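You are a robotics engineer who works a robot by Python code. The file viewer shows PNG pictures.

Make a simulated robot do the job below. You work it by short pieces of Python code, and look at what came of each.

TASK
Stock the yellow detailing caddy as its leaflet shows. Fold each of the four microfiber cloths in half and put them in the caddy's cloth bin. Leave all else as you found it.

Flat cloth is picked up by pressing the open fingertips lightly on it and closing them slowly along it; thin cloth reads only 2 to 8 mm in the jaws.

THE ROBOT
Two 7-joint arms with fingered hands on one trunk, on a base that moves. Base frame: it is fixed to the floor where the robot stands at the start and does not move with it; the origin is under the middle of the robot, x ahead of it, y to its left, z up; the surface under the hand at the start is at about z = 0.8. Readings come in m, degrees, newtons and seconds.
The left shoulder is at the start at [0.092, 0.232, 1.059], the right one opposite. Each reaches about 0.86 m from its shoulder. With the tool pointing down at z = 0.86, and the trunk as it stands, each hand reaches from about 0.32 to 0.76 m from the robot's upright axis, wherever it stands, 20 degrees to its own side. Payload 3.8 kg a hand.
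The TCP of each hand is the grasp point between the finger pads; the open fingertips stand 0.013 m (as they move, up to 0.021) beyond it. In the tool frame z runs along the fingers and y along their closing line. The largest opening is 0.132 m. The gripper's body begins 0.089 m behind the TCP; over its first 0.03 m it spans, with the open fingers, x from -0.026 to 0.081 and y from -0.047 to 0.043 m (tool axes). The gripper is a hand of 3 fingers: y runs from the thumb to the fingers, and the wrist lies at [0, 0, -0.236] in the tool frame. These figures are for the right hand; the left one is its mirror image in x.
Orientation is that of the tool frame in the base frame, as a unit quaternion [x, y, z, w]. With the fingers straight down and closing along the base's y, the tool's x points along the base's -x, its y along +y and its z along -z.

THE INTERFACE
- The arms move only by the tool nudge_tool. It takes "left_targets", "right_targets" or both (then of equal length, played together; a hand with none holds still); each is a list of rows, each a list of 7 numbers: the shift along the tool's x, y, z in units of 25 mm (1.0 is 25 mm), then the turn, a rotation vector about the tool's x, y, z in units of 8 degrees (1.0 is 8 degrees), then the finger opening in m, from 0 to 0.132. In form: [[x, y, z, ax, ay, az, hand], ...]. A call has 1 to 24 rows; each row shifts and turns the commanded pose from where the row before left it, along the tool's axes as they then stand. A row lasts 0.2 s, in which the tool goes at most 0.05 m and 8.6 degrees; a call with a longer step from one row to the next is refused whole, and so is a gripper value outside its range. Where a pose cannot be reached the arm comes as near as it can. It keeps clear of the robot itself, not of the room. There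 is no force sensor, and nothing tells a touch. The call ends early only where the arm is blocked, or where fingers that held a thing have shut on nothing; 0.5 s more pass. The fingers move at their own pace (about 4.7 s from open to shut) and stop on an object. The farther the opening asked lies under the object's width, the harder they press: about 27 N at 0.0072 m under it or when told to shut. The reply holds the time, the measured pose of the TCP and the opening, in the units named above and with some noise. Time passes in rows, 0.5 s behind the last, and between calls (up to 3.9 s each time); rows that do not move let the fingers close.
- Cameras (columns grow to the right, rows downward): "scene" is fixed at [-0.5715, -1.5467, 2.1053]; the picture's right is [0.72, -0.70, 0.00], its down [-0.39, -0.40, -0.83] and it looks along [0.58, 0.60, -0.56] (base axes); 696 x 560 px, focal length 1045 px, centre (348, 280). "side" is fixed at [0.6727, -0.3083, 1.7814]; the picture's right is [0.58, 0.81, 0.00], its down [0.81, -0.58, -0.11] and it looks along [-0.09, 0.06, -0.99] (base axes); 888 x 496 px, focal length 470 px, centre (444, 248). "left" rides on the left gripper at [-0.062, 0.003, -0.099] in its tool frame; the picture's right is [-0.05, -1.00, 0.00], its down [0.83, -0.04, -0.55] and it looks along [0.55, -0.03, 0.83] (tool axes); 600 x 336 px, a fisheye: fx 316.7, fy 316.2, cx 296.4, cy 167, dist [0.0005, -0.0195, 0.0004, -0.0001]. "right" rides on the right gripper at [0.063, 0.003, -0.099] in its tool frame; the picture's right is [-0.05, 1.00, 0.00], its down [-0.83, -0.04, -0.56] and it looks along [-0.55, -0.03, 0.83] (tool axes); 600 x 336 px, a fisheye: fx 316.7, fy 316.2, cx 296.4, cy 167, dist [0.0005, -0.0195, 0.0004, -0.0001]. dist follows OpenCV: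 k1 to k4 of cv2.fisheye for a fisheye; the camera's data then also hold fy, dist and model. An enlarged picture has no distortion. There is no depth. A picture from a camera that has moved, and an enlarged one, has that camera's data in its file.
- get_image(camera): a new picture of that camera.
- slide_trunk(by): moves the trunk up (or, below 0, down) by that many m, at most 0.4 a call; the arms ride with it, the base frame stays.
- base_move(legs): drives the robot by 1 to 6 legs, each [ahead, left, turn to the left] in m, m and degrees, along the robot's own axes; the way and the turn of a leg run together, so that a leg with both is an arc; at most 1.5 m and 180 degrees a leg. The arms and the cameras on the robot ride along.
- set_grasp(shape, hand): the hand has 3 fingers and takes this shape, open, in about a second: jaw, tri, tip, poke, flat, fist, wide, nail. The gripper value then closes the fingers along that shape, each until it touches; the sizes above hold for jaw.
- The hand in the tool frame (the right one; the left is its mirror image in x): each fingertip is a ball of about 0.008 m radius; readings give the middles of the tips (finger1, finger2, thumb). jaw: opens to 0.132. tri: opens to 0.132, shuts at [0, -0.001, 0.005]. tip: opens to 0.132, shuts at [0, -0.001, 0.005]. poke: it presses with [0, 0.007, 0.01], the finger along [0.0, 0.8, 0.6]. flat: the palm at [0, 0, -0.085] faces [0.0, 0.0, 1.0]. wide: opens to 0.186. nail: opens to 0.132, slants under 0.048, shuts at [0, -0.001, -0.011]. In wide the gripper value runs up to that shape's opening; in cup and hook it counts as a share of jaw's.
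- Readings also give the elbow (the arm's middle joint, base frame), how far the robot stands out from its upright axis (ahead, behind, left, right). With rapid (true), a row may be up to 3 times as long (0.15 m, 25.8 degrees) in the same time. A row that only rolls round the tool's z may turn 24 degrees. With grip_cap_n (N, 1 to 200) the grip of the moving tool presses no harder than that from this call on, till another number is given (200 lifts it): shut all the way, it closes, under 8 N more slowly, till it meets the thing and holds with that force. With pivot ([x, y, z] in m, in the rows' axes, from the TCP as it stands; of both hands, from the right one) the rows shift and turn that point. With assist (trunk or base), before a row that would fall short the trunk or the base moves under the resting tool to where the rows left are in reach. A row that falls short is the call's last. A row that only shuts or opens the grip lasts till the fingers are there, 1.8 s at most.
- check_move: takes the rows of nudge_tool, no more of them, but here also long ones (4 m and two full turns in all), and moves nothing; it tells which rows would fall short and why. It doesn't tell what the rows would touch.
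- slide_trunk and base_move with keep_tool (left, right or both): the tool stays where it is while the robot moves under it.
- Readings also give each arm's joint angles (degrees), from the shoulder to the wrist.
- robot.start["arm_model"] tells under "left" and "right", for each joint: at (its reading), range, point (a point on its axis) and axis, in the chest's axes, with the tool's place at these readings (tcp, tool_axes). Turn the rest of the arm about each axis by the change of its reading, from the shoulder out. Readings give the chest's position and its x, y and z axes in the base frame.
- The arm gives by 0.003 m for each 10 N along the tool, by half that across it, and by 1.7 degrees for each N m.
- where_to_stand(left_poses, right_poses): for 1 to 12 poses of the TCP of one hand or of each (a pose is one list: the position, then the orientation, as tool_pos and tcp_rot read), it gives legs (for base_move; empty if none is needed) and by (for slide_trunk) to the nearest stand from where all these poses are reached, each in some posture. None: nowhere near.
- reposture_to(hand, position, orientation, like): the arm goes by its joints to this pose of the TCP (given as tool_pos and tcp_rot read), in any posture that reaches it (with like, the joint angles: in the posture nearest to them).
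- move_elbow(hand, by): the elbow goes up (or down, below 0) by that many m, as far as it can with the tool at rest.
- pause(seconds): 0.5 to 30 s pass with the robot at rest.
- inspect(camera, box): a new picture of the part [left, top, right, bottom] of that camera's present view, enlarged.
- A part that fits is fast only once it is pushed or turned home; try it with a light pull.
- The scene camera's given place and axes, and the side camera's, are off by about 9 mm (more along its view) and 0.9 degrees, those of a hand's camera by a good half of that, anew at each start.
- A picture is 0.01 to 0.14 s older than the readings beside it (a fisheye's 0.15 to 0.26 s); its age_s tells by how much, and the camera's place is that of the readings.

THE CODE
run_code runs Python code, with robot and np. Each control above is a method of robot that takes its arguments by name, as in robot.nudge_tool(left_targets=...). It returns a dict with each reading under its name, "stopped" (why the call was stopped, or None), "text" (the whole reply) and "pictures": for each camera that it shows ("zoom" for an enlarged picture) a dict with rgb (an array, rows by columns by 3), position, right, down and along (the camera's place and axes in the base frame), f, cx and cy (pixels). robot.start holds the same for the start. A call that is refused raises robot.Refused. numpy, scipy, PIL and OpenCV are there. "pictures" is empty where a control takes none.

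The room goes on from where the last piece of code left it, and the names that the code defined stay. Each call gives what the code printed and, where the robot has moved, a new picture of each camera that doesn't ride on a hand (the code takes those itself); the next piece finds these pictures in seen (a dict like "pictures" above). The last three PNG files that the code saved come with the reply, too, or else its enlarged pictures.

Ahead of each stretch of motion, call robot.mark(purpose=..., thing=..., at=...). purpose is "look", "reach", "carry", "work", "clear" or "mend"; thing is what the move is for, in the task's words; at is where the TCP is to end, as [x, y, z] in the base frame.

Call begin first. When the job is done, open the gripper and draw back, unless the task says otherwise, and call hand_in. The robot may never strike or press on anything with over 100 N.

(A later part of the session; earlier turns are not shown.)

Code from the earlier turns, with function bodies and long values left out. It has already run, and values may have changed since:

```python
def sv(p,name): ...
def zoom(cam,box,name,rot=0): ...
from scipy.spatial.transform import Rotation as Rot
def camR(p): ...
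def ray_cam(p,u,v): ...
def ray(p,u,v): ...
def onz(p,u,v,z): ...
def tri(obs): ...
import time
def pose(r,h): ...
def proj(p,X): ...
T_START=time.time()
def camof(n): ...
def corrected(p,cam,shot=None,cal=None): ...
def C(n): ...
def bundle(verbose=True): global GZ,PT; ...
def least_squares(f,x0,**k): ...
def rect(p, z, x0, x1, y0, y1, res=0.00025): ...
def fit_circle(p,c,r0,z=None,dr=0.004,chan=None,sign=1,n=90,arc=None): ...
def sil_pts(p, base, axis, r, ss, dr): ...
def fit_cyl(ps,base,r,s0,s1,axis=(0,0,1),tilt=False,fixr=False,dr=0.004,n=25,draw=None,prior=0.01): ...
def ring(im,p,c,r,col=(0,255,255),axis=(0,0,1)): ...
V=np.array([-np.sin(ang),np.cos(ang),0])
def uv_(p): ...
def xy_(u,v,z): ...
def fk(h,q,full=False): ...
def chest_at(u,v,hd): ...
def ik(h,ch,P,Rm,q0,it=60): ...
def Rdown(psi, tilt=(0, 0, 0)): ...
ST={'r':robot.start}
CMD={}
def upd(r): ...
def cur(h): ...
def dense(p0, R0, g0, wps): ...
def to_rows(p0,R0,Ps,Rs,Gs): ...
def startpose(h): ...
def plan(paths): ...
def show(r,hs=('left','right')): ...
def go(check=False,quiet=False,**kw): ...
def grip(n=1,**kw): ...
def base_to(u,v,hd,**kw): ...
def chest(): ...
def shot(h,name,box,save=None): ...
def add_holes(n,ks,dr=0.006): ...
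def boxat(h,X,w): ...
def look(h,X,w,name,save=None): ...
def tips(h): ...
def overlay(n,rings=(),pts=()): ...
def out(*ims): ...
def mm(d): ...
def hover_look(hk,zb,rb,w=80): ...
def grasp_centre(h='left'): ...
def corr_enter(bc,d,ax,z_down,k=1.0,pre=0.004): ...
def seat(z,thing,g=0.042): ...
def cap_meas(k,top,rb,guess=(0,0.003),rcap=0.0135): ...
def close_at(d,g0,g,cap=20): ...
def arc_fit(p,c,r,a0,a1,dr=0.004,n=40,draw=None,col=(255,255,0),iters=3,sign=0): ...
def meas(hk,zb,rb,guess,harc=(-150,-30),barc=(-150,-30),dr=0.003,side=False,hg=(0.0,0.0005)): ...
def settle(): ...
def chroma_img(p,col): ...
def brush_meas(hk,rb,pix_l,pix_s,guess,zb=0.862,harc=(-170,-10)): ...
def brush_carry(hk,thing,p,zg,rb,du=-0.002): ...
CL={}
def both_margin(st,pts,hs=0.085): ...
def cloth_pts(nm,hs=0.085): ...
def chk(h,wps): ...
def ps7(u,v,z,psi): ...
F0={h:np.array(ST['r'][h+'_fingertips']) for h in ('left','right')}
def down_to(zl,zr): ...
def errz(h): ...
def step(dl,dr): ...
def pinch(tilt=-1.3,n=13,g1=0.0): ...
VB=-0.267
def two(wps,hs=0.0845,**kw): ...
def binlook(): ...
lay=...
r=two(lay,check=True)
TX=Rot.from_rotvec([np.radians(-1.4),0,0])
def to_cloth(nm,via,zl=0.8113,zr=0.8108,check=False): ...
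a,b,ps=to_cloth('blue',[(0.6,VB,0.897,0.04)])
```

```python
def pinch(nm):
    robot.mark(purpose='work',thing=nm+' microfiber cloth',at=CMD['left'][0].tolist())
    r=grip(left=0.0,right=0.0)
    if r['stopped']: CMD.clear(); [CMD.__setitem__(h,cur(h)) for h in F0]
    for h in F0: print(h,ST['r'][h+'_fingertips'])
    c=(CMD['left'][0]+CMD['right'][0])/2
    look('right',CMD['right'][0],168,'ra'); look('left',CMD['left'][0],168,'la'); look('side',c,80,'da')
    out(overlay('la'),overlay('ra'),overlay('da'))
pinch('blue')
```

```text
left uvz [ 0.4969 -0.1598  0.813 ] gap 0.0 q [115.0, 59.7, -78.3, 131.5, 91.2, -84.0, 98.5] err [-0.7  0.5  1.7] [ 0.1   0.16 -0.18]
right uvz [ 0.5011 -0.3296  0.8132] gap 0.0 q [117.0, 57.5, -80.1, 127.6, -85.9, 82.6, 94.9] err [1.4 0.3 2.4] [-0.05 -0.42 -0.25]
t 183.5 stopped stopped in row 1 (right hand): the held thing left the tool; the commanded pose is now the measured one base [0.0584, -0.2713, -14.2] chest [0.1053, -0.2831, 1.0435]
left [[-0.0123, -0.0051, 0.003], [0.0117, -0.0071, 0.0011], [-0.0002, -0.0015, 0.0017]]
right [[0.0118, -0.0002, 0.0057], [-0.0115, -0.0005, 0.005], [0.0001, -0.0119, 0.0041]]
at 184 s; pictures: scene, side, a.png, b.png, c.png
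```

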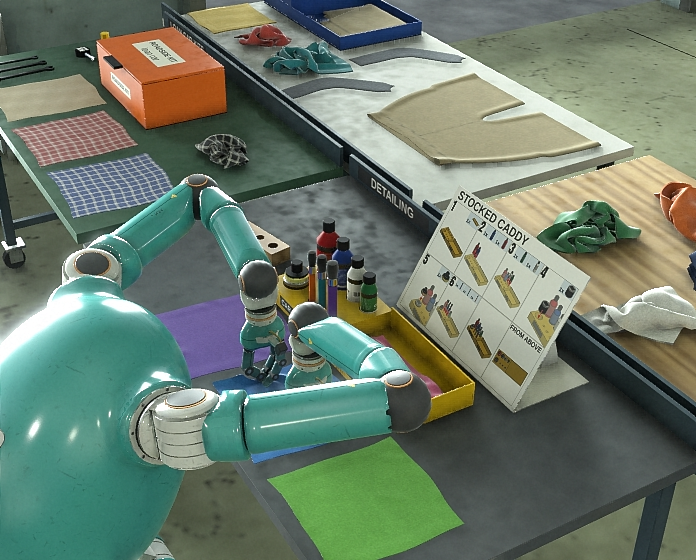

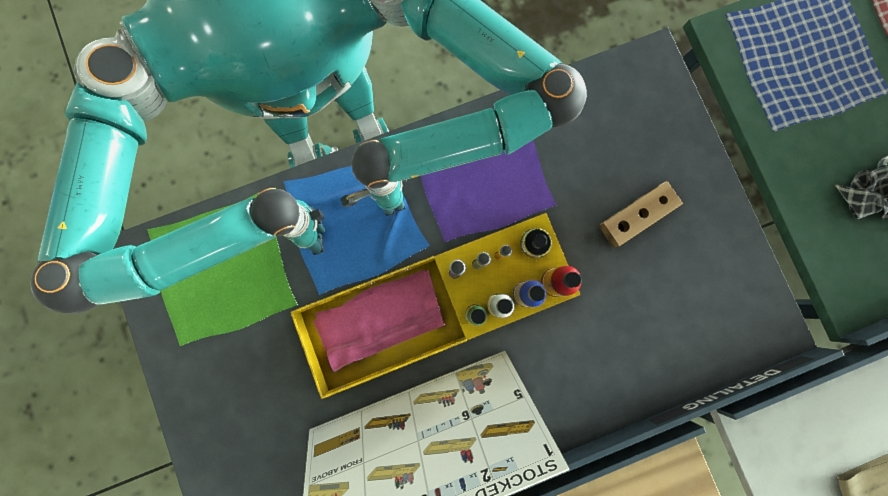

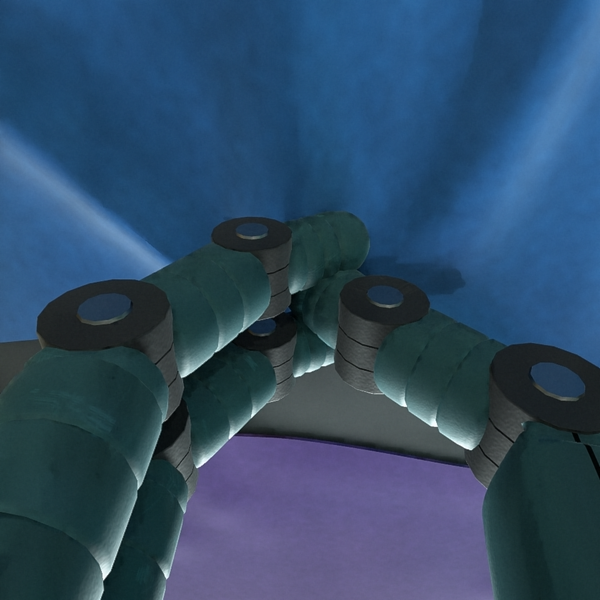

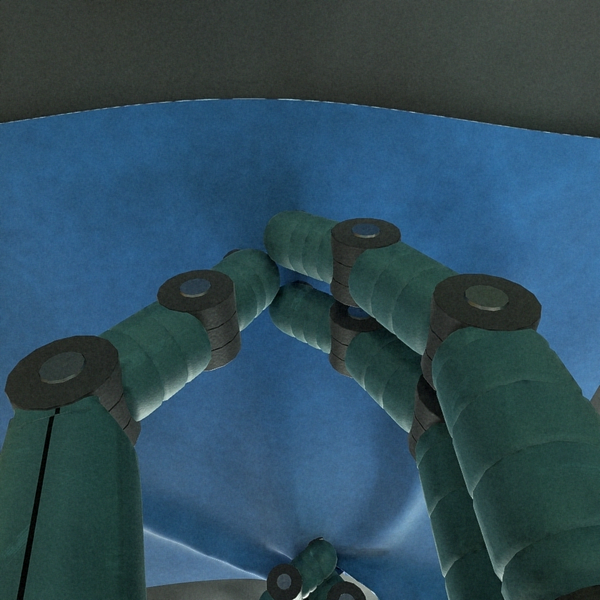

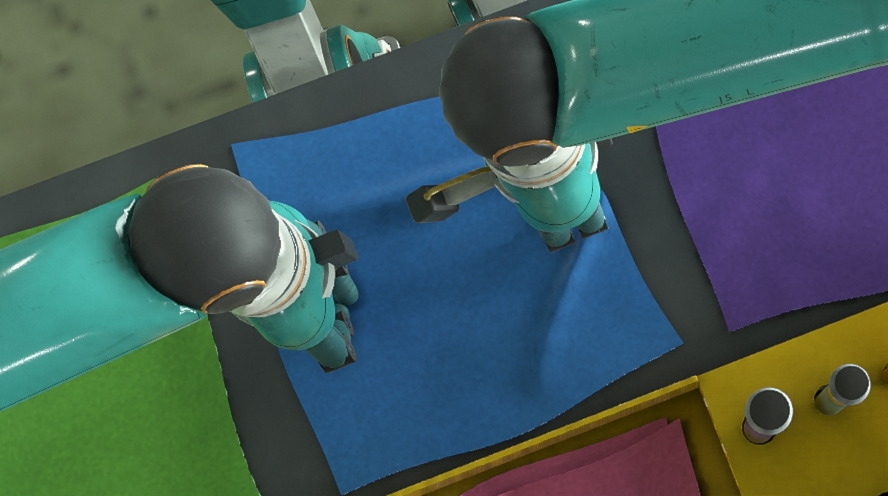

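```python
robot.mark(purpose='mend',thing='blue microfiber cloth',at=(CMD['left'][0]+[0,0,0.02]).tolist())
P={h:[dict(p=CMD[h][0]+[0,0,0.012],g=0.003,v=0.05),dict(p=CMD[h][0]+[0,0,0.02],g=0.07)] for h in F0}
go(**P)
for h in F0: print(h,ST['r'][h+'_fingertips'])
c=(CMD['left'][0]+CMD['right'][0])/2
look('right',CMD['right'][0]-[0,0,0.03],168,'ra'); look('left',CMD['left'][0]-[0,0,0.03],168,'la'); look('side',c-[0,0,0.03],80,'da')
out(overlay('la'),overlay('ra'),overlay('da'))
```

```text
14 rows
left uvz [ 0.4968 -0.16    0.833 ] gap 0.0694 q [116.9, 60.4, -76.3, 131.4, 94.5, -85.4, 98.0] err [-0.1 -0.1  0. ] [ 0.  0. -0.]
right uvz [ 0.4998 -0.3294  0.8321] gap 0.0698 q [118.7, 58.2, -78.4, 127.5, -82.8, 84.1, 94.5] err [-1.2  0.5 -1.1] [0.04 0.32 0.07]
t 189.3 stopped None base [0.0584, -0.2713, -14.2] chest [0.1053, -0.2831, 1.0435]
left [[-0.0116, 0.0422, 0.0057], [0.0124, 0.0426, 0.0063], [-0.0003, -0.0445, 0.0045]]
right [[0.0119, 0.0431, 0.006], [-0.0124, 0.0421, 0.0068], [-0.0006, -0.0441, 0.0038]]
at 189 s; pictures: scene, side, a.png, b.png, c.png
```

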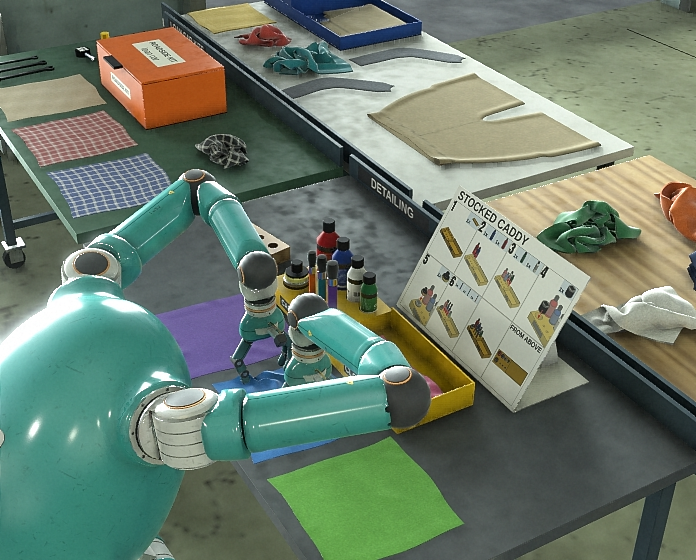

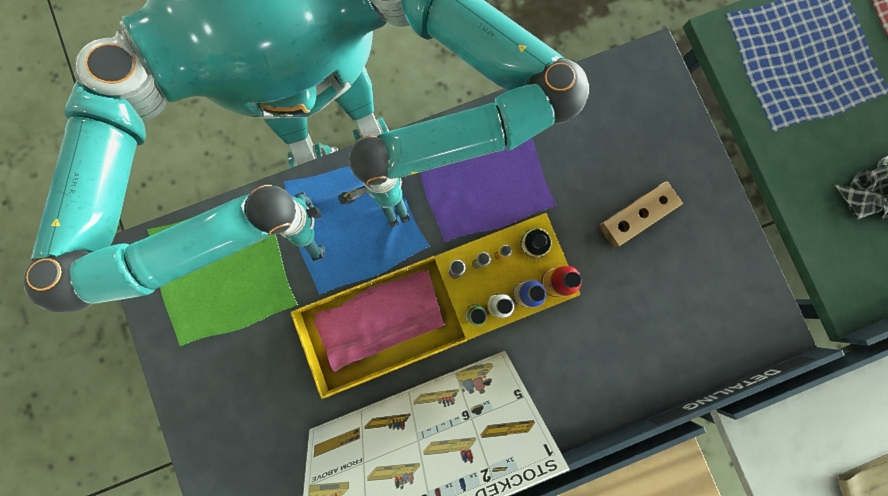

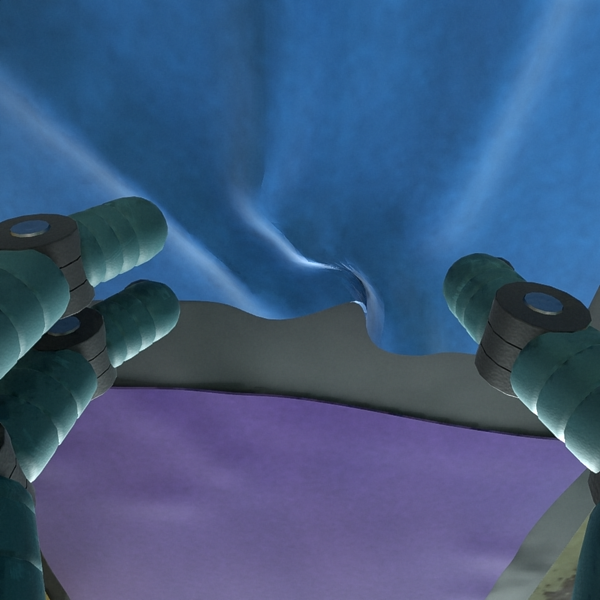

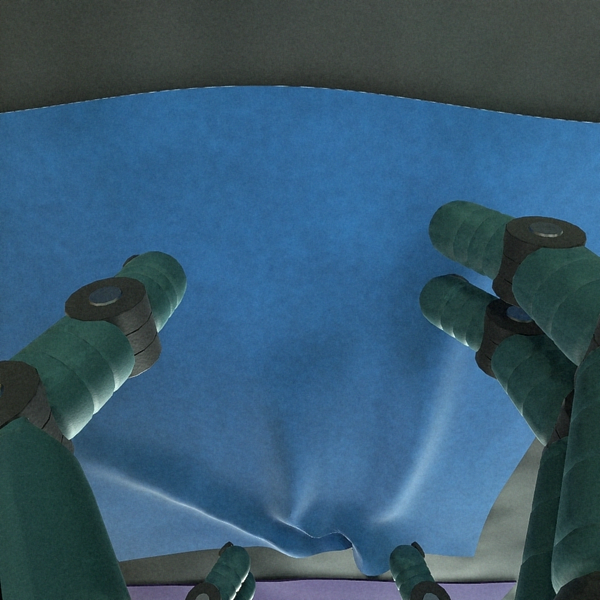

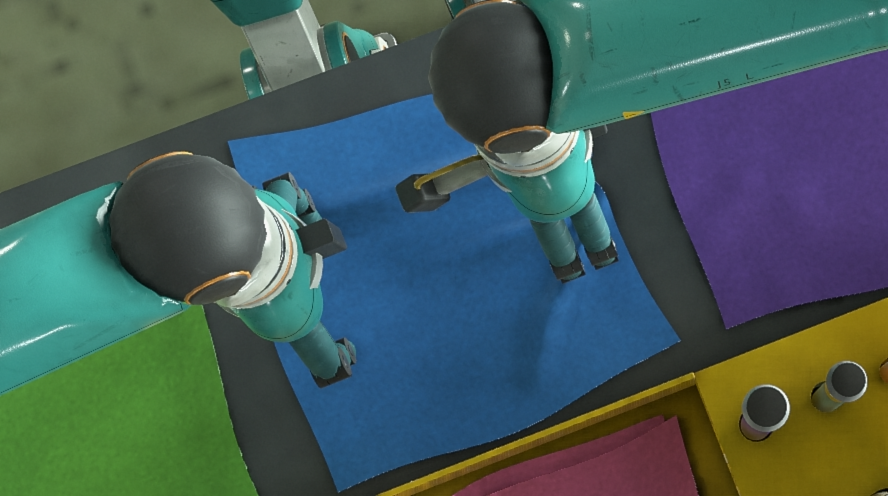

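```python
cn={s:uv_(onz(C('da'),*px,0.802))[:2] for s,px in {'NR':(228,141),'FR':(338,492),'FL':(680,340)}.items()}; cn['NL']=uv_(onz(C('ra'),476,556,0.802))[:2]
print(cn,CL['blue']); CL['blue']=cn
a,b,ps=cloth_pts('blue',0.088); print(a,b,ps)
robot.mark(purpose='mend',thing='blue microfiber cloth',at=xy_(*a,0.811).tolist())
go(left=[dict(p=xy_(*a,0.819),R=Rdown(ps)*TX,v=0.06),dict(p=xy_(*a,0.8109),v=0.022)],right=[dict(p=xy_(*b,0.819),R=Rdown(180+ps)*TX,v=0.06),dict(p=xy_(*b,0.8104),v=0.022)])
for h in F0: print(h,ST['r'][h+'_fingertips'])
def pinch(nm,n=1,cap=7):
    robot.mark(purpose='work',thing=nm+' microfiber cloth',at=CMD['left'][0].tolist())
    r=grip(n=n,left=0.0,right=0.0,grip_cap_n=cap)
    if r['stopped']: CMD.clear(); [CMD.__setitem__(h,cur(h)) for h in F0]
    for h in F0: print(h,ST['r'][h+'_fingertips'])
    c=(CMD['left'][0]+CMD['right'][0])/2
    look('right',CMD['right'][0],168,'ra'); look('left',CMD['left'][0],168,'la'); look('side',c,80,'da')
    out(overlay('la'),overlay('ra'),overlay('da'))
pinch('blue',n=2)
```

```text
{'NR': array([ 0.3743, -0.3562]), 'FR': array([ 0.6252, -0.368 ]), 'FL': array([ 0.6142, -0.1202]), 'NL': array([ 0.4001, -0.1096])} {'NL': array([ 0.372 , -0.1208]), 'NR': array([ 0.3748, -0.3696]), 'FL': array([ 0.6224, -0.1213]), 'FR': array([ 0.6258, -0.3691])}
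[ 0.5061 -0.1505] [ 0.5008 -0.3265] -1.719392507471725
5 rows
left uvz [ 0.5052 -0.1508  0.8131] gap 0.0691 q [114.0, 61.5, -77.7, 130.5, 91.4, -84.1, 93.5] err [-0.9 -0.   2.2] [0.06 0.25 0.31]
right uvz [ 0.5    -0.3258  0.8125] gap 0.0694 q [116.6, 56.8, -79.8, 127.2, -86.2, 82.8, 97.6] err [-0.6  0.8  2.1] [ 0.01 -0.34 -0.1 ]
t 190.7 stopped None base [0.0583, -0.2713, -14.2] chest [0.1048, -0.2829, 1.0436]
left [[-0.0116, 0.0422, 0.0057], [0.0124, 0.0426, 0.0063], [-0.0003, -0.0445, 0.0045]]
right [[0.0119, 0.0431, 0.006], [-0.0119, 0.0435, 0.0057], [0.0, -0.0427, 0.0045]]
left uvz [ 0.5041 -0.1509  0.813 ] gap 0.0323 q [113.9, 61.5, -77.6, 130.6, 91.6, -84.1, 93.4] err [-2.   0.2  2.1] [0.2  0.64 0.15]
right uvz [ 0.5015 -0.3254  0.8119] gap 0.0352 q [116.6, 56.8, -79.9, 127.2, -86.4, 82.7, 97.5] err [1.  0.9 1.5] [-0.02 -0.5  -0.1 ]
t 194.6 stopped None base [0.0583, -0.2713, -14.2] chest [0.1049, -0.2828, 1.0435]
left [[-0.0121, 0.0133, 0.0036], [0.0119, 0.0039, 0.0025], [0.0009, -0.0371, 0.0042]]
right [[0.0115, 0.023, 0.0042], [-0.0118, 0.0147, 0.0042], [-0.0008, -0.0291, 0.0027]]
at 196 s; pictures: scene, side, a.png, b.png, c.png
```

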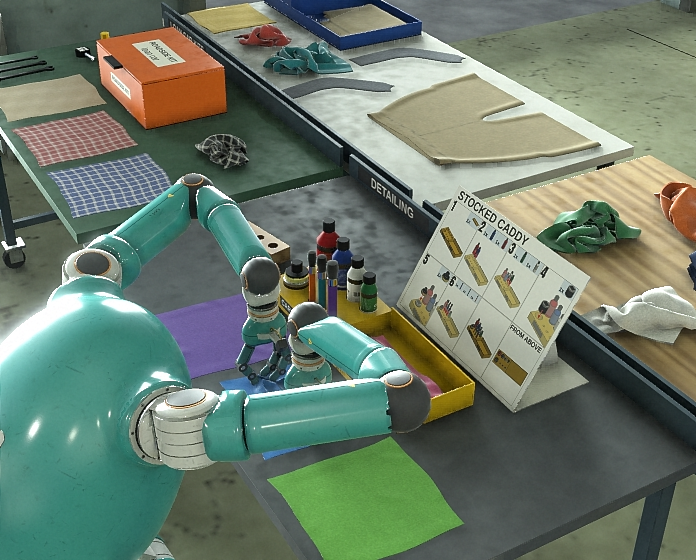

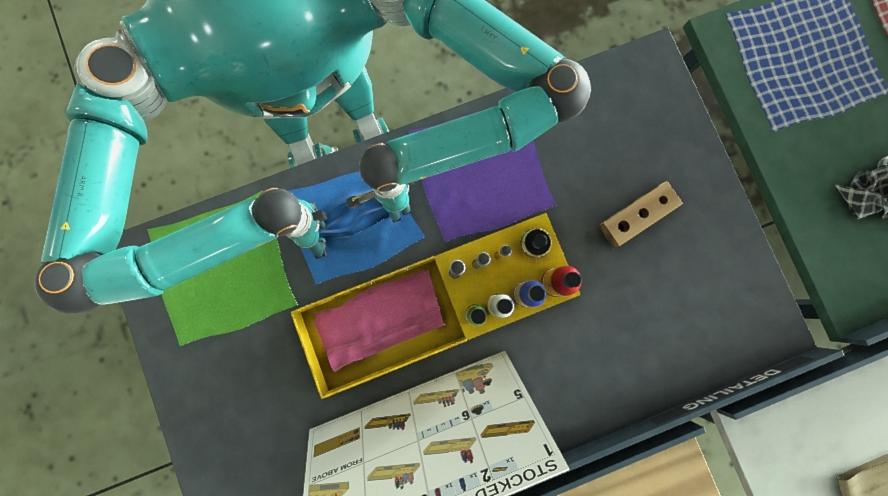

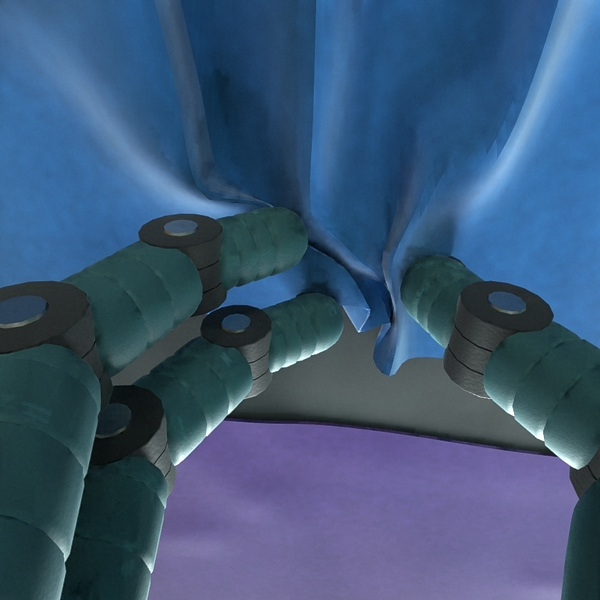

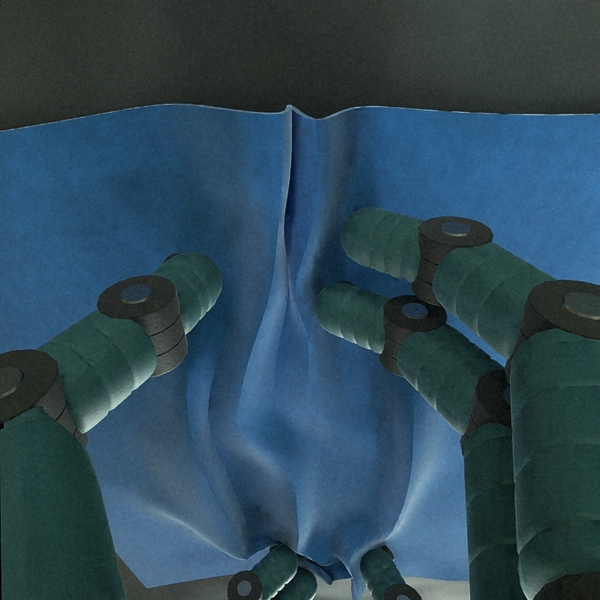

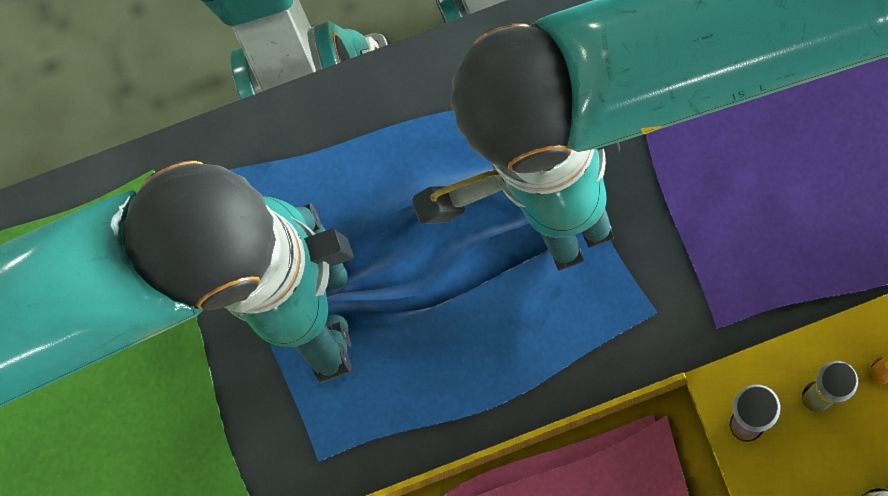

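```python
rows={h:[[0,0,-0.0006/0.025,0,0,0,0.0],[0,0,0,0,0,0,0.0]] for h in F0}
for h in F0: CMD[h]=(CMD[h][0]+CMD[h][1].apply([0,0,-0.0006]),CMD[h][1])
r=upd(robot.nudge_tool(left_targets=rows['left'],right_targets=rows['right'],grip_cap_n=14)); show(r)
if r['stopped']: [CMD.__setitem__(h,cur(h)) for h in F0]
def plook():
    for h in F0: print(h,ST['r'][h+'_fingertips'])
    c=(CMD['left'][0]+CMD['right'][0])/2
    look('right',CMD['right'][0]-[0,0,0.02],168,'ra'); look('left',CMD['left'][0]-[0,0,0.02],168,'la'); look('side',c,80,'da')
    out(overlay('la'),overlay('ra'),overlay('da'))
plook()
```

```text
left uvz [ 0.5061 -0.151   0.8124] gap 0.0102 q [114.0, 61.5, -77.7, 130.7, 91.0, -84.1, 93.6] err [-0.1 -0.4  0.9] [ 0.02 -0.07  0.22]
right uvz [ 0.4997 -0.3262  0.8102] gap 0.0115 q [116.3, 56.8, -79.9, 127.0, -85.9, 82.6, 97.1] err [-1.1  0.5 -0.8] [0.23 0.12 0.06]
t 196.6 stopped None base [0.0584, -0.2713, -14.2] chest [0.1053, -0.283, 1.0435]
left [[-0.0119, -0.001, 0.0013], [0.0121, -0.0036, 0.003], [-0.0001, -0.0212, 0.0022]]
right [[0.0116, 0.007, 0.0025], [-0.0116, 0.0039, 0.003], [0.0002, -0.0111, 0.0005]]
at 197 s; pictures: scene, side, a.png, b.png, c.png
```

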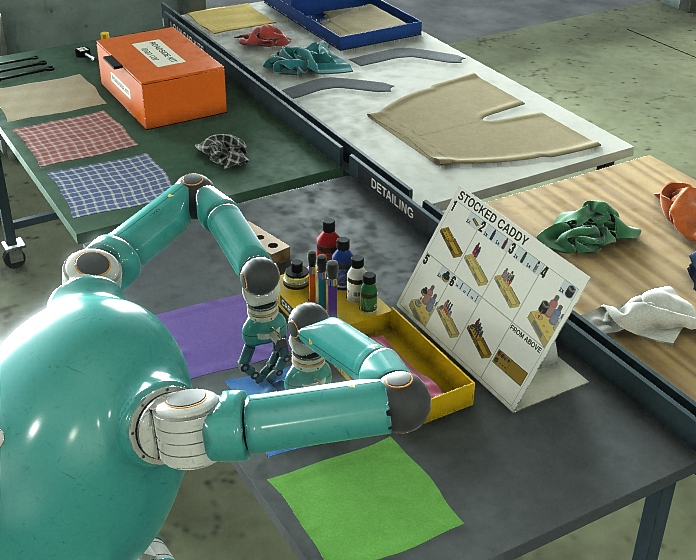

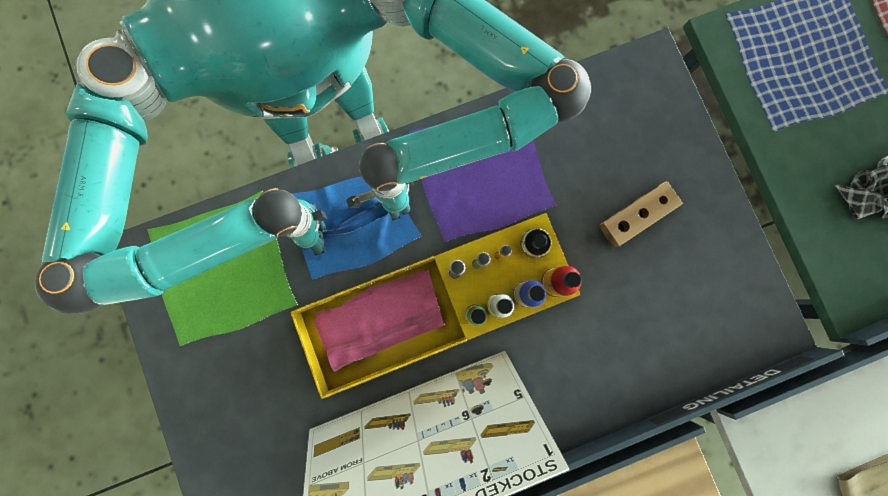

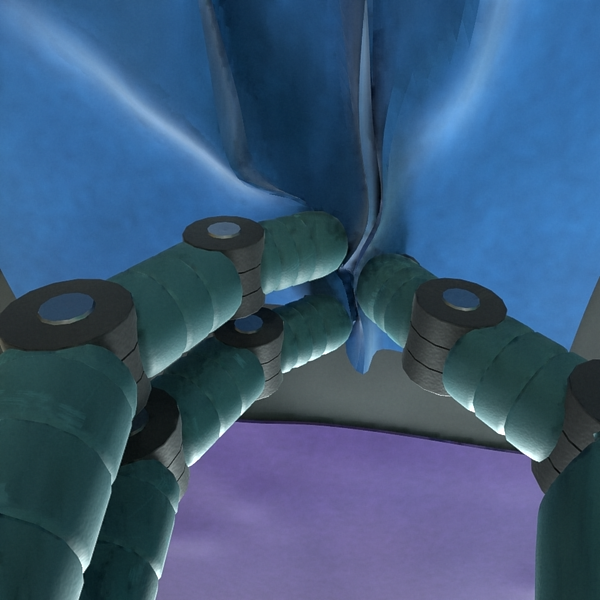

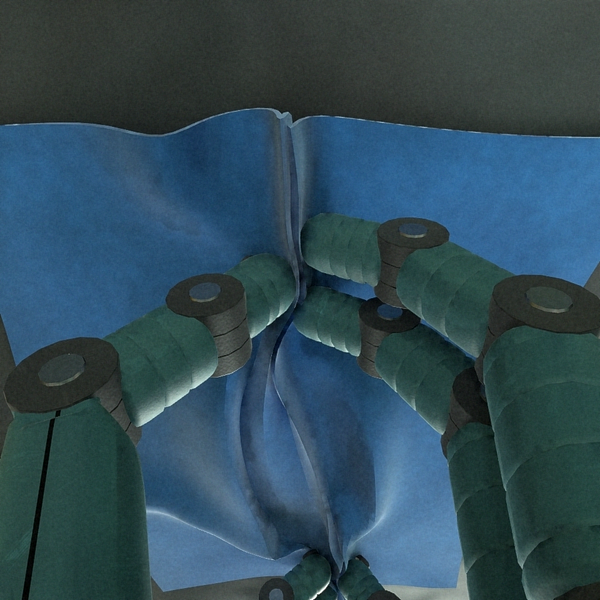

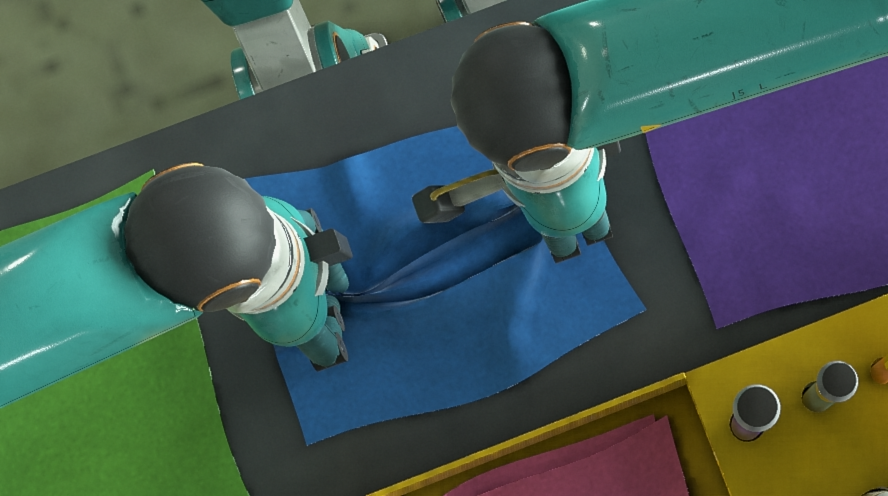

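```python
robot.mark(purpose='work',thing='blue microfiber cloth',at=xy_(0.53,VB+0.088,0.94).tolist())
go(left=[dict(p=CMD['left'][0]+[0,0,0.05],v=0.06,b=0.02),dict(p=xy_(0.53,VB+0.092,0.935),R=Rdown(0),v=0.1)],right=[dict(p=CMD['right'][0]+[0,0,0.05],v=0.06,b=0.02),dict(p=xy_(0.52,VB-0.084,0.935),R=Rdown(180),v=0.1)],grip_cap_n=20)
def hlook():
    for h in F0: print(h,ST['r'][h+'_fingertips'])
    c=(CMD['left'][0]+CMD['right'][0])/2
    look('right',CMD['right'][0]-[0,0,0.06],168,'ra'); look('left',CMD['left'][0]-[0,0,0.06],168,'la'); look('side',c-[0,0,0.05],75,'da'); look('scene',c-[0,0,0.04],75,'sa')
    out(np.hstack([overlay('la'),overlay('ra')]),overlay('da'),overlay('sa'))
hlook()
```

```text
10 rows
left uvz [ 0.5292 -0.175   0.9352] gap 0.009 q [127.0, 59.3, -69.9, 118.5, 109.0, -94.2, 89.3] err [-0.8  0.2  0.2] [-0.02 -0.16 -0.1 ]
right uvz [ 0.52   -0.3509  0.9336] gap 0.0048 q [127.5, 64.1, -71.2, 122.0, -69.6, 92.9, 87.4] err [ 0.   0.1 -1.4] [-0.12  0.34  0.06]
t 199.1 stopped None base [0.0584, -0.2713, -14.2] chest [0.1053, -0.2828, 1.0438]
left [[-0.012, -0.0015, 0.0019], [0.0121, -0.0036, 0.003], [-0.0002, -0.0193, 0.0021]]
right [[0.0119, 0.0052, 0.0025], [-0.0117, 0.0026, 0.005], [0.0001, -0.0087, 0.002]]
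at 200 s; pictures: scene, side, a.png, b.png, c.png
```

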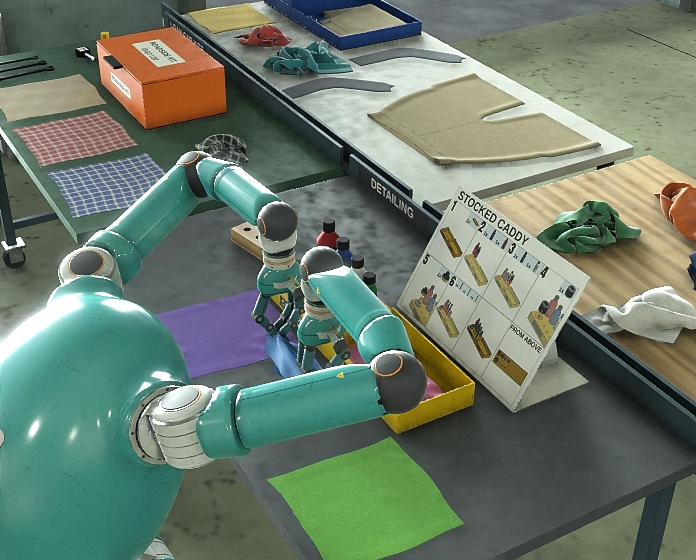

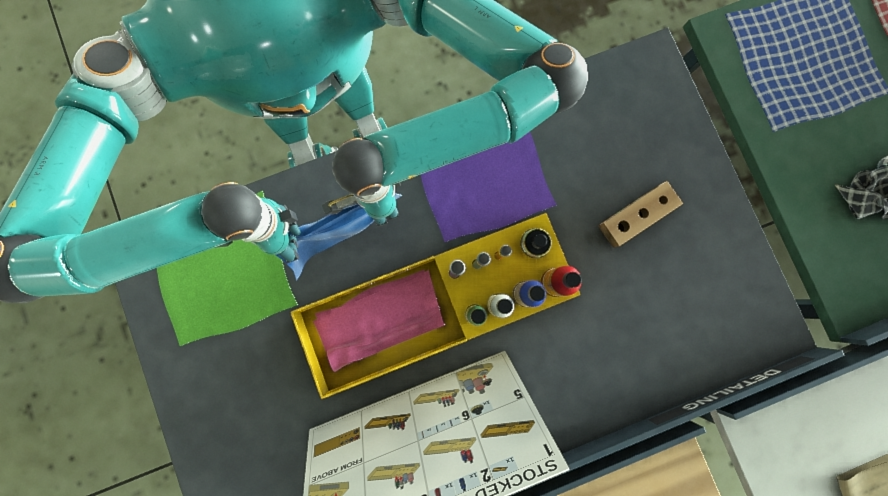

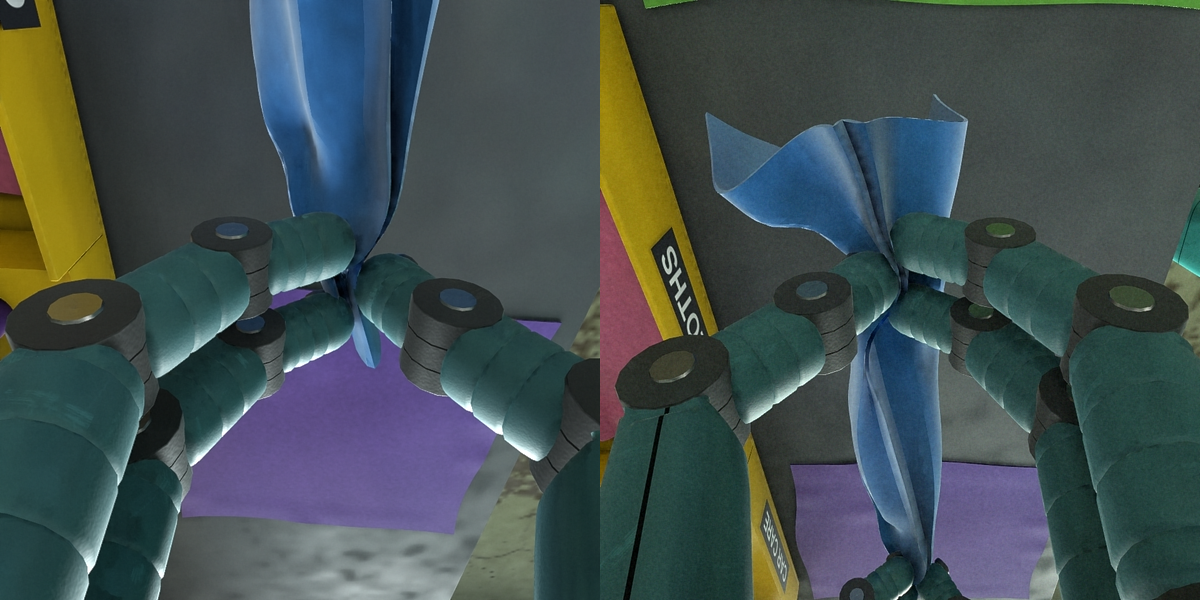

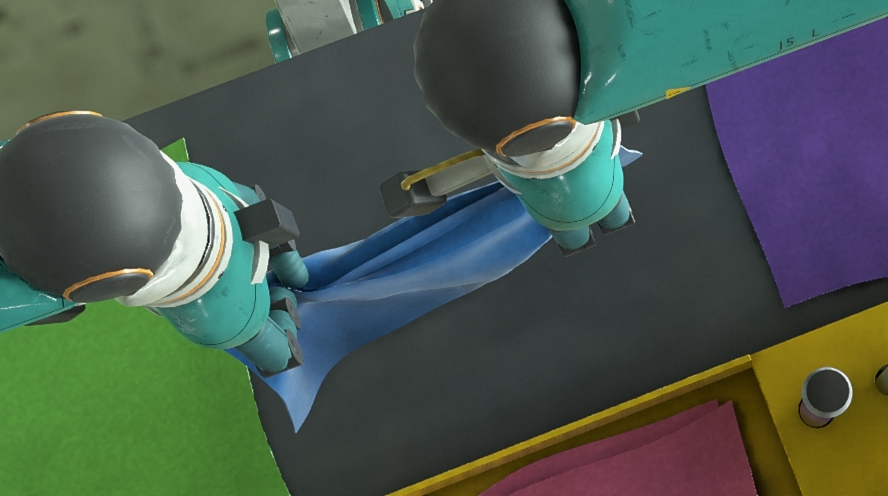

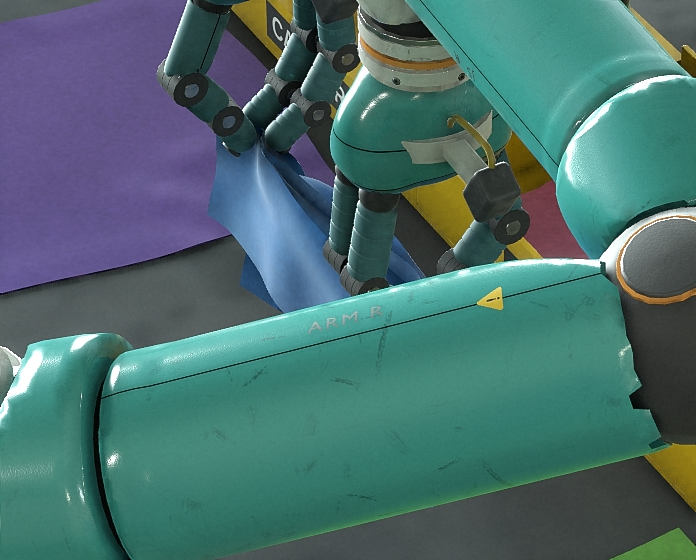

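```python
def lay_in(nm,vl,vr,dul=0,dur=0,uf=0.753,zf=0.835,first=True,z0=0.925):
    W_=([((0.6,z0),0.03,0.12)] if first else [])+[((0.655,0.888),0.025,0.09),((0.703,max(0.848,zf+0.008)),0.025,0.07),((uf,zf),0,0.05)]
    L=[dict(p=xy_(u+dul,vl,z),R=Rdown(0),b=b_,v=v_) for (u,z),b_,v_ in W_]; R=[dict(p=xy_(u+dur,vr,z),R=Rdown(180),b=b_,v=v_) for (u,z),b_,v_ in W_]
    r=go(check=True,left=L,right=R)
    if 'every row' in r['text']:
        robot.mark(purpose='carry',thing=nm+' microfiber cloth',at=L[-1]['p'].tolist())
        go(left=L,right=R); print(ST['r']['left_elbow'],ST['r']['right_elbow']); binlook()
lay_in('blue',-0.174,-0.350,dul=0.004,dur=-0.002,uf=0.751,z0=0.915)
```

```text
18 rows: every row is in reach
left fingertips at the last pose, as now bent (base frame): [[0.686, -0.361, 0.833], [0.69, -0.337, 0.832], [0.671, -0.345, 0.833]]
right fingertips at the last pose, as now bent (base frame): [[0.635, -0.529, 0.829], [0.642, -0.506, 0.827], [0.651, -0.521, 0.83]]
18 rows
left uvz [ 0.7544 -0.1742  0.8344] gap 0.009 q [118.0, 40.0, -76.8, 63.3, 93.6, -90.2, 49.4] err [-0.7 -0.1 -0.6] [ 0.07 -0.09 -0.1 ]
right uvz [ 0.7482 -0.3502  0.8321] gap 0.0048 q [118.0, 43.8, -78.8, 67.1, -84.6, 88.8, 48.8] err [-0.9  0.1 -2.9] [0.02 0.16 0.22]
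t 203.8 stopped None base [0.0584, -0.2713, -14.2] chest [0.1053, -0.2829, 1.0438]
[0.53, -0.097, 1.0679] [0.3829, -0.6661, 1.0731]
at 204 s; pictures: scene, side, a.png, b.png, c.png
```

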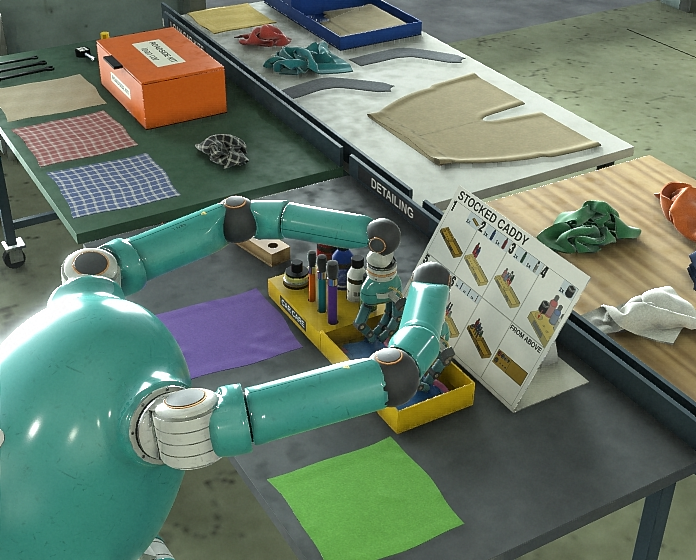

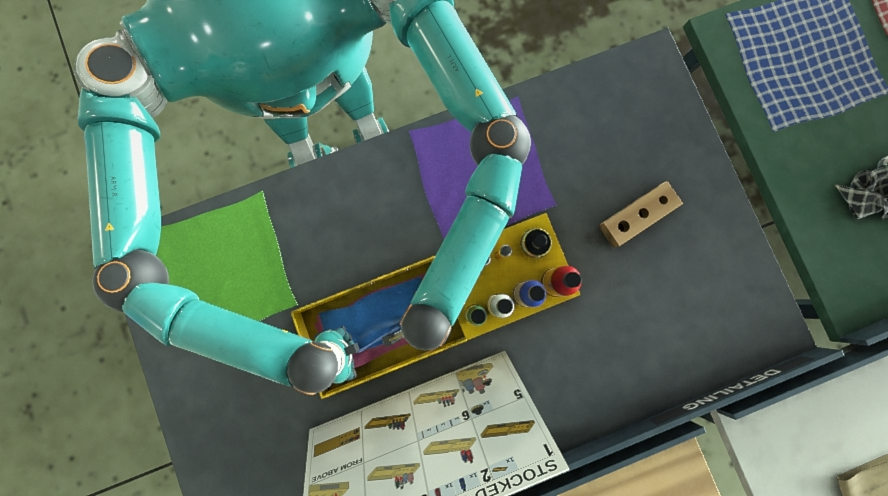

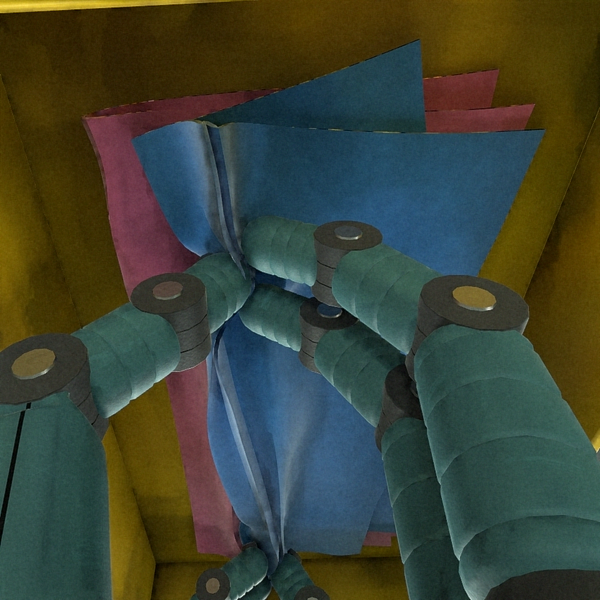

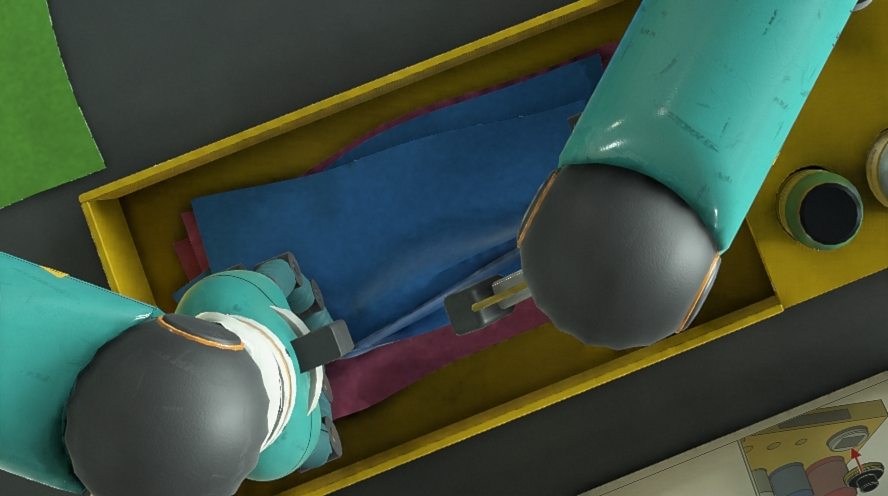

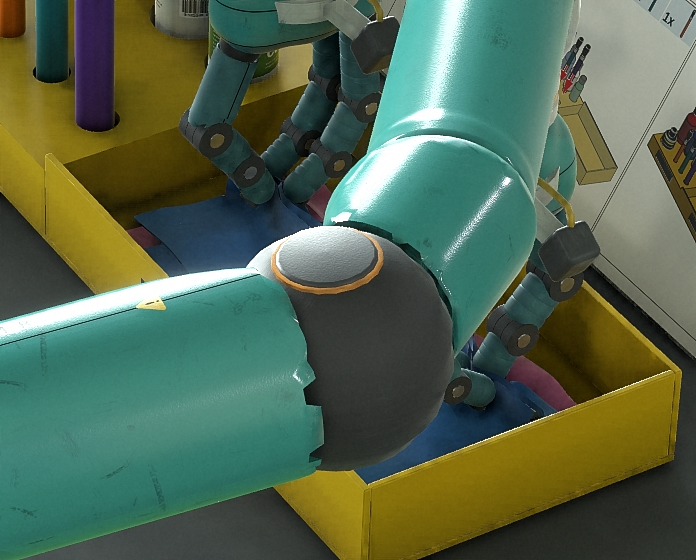

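```python
for nm,n,px,z in [('R bottom','ra',(418,40),0.813),('R top','ra',(543,129),0.813),('R top side','da',(192,200),0.813),('R fold','ra',(132,137),0.815),('R pleat','ra',(207,122),0.82),('L bottom','da',(598,55),0.812),('L bottom','sa',(135,215),0.812),('L top','ra',(361,553),0.814),('pinkRb','ra',(498,70),0.808),('pinkRt','ra',(534,104),0.81)]:
    print(nm,uv_(onz(C(n),*px,z)))
look('left',xy_(0.70,-0.17,0.81),168,'la'); look('scene',xy_(0.7,-0.17,0.82),47,'sa')
out(overlay('la'),overlay('sa'))
print(time.time()-T_START)
```

```text
R bottom [ 0.7052 -0.4066  0.813 ]
R top [ 0.6668 -0.3838  0.813 ]
R top side [ 0.6604 -0.3783  0.813 ]
R fold [ 0.7797 -0.3874  0.815 ]
R pleat [ 0.7585 -0.3914  0.82  ]
L bottom [ 0.6677 -0.1613  0.812 ]
L bottom [ 0.6856 -0.1367  0.812 ]
L top [ 0.6907 -0.1506  0.814 ]
pinkRb [ 0.6808 -0.3983  0.808 ]
pinkRt [ 0.6696 -0.3898  0.81  ]
3569.033203125
at 204 s; pictures: a.png, b.png
```

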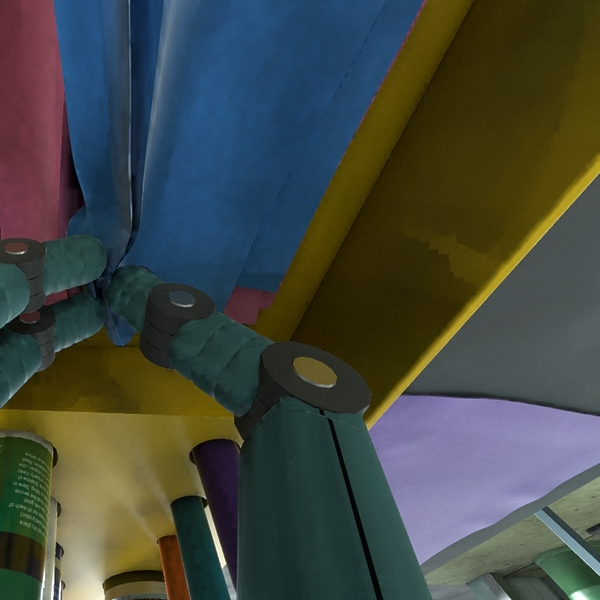

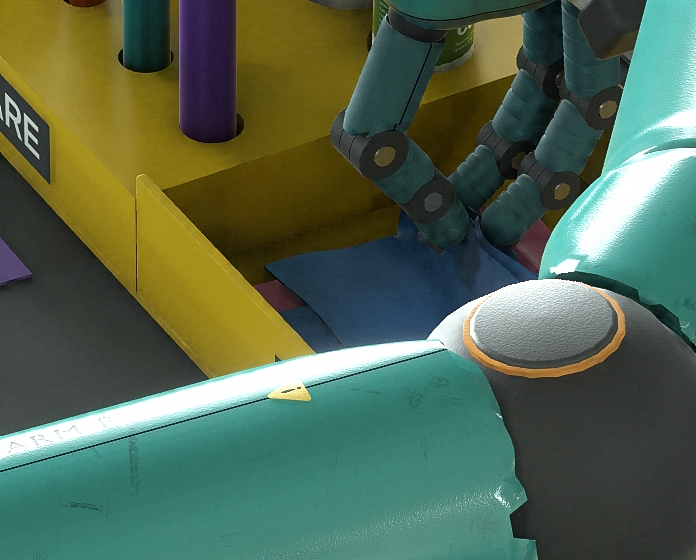

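```python
W_=[((0.735,0.90),0.03,0.12,0),((0.70,0.945),0.03,0.12,0),((0.64,0.90),0.03,0.1,0),((0.57,0.85),0.04,0.1,0.015),((0.50,0.826),0.02,0.08,0.025),((0.475,0.822),0,0.05,0.025)]
L=[dict(p=xy_(u+0.004,-0.174+dv,z),R=Rdown(0),b=b_,v=v_) for (u,z),b_,v_,dv in W_]; R=[dict(p=xy_(u-0.002,-0.350+dv,z+0.002),R=Rdown(180),b=b_,v=v_) for (u,z),b_,v_,dv in W_]
r=go(check=True,left=L,right=R)
def tlook(c):
    look('right',c-0.04*V,168,'ra'); look('left',c+0.08*V,168,'la'); look('side',c,70,'da'); look('scene',c,75,'sa')
    out(np.hstack([overlay('la'),overlay('ra')]),overlay('da'),overlay('sa'))
if 'every row' in r['text']:
    robot.mark(purpose='mend',thing='blue microfiber cloth',at=L[-1]['p'].tolist())
    go(left=L,right=R); tlook(xy_(0.52,-0.24,0.8))
```

```text
22 rows: every row is in reach
left fingertips at the last pose, as now bent (base frame): [[0.424, -0.271, 0.82], [0.428, -0.247, 0.819], [0.409, -0.255, 0.82]]
right fingertips at the last pose, as now bent (base frame): [[0.373, -0.439, 0.819], [0.38, -0.416, 0.817], [0.389, -0.431, 0.82]]
22 rows
left uvz [ 0.4782 -0.1493  0.8221] gap 0.009 q [115.4, 62.0, -76.9, 135.2, 93.7, -84.5, 99.2] err [-0.8 -0.1  0.1] [ 0.05 -0.25 -0.03]
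right uvz [ 0.4722 -0.3249  0.8221] gap 0.0048 q [118.2, 56.7, -78.9, 133.0, -85.6, 83.1, 101.9] err [-0.7  0.3 -1.9] [0.27 0.21 0.22]
t 208.6 stopped None base [0.0584, -0.2713, -14.2] chest [0.1054, -0.2829, 1.0431]
at 209 s; pictures: scene, side, a.png, b.png, c.png
```

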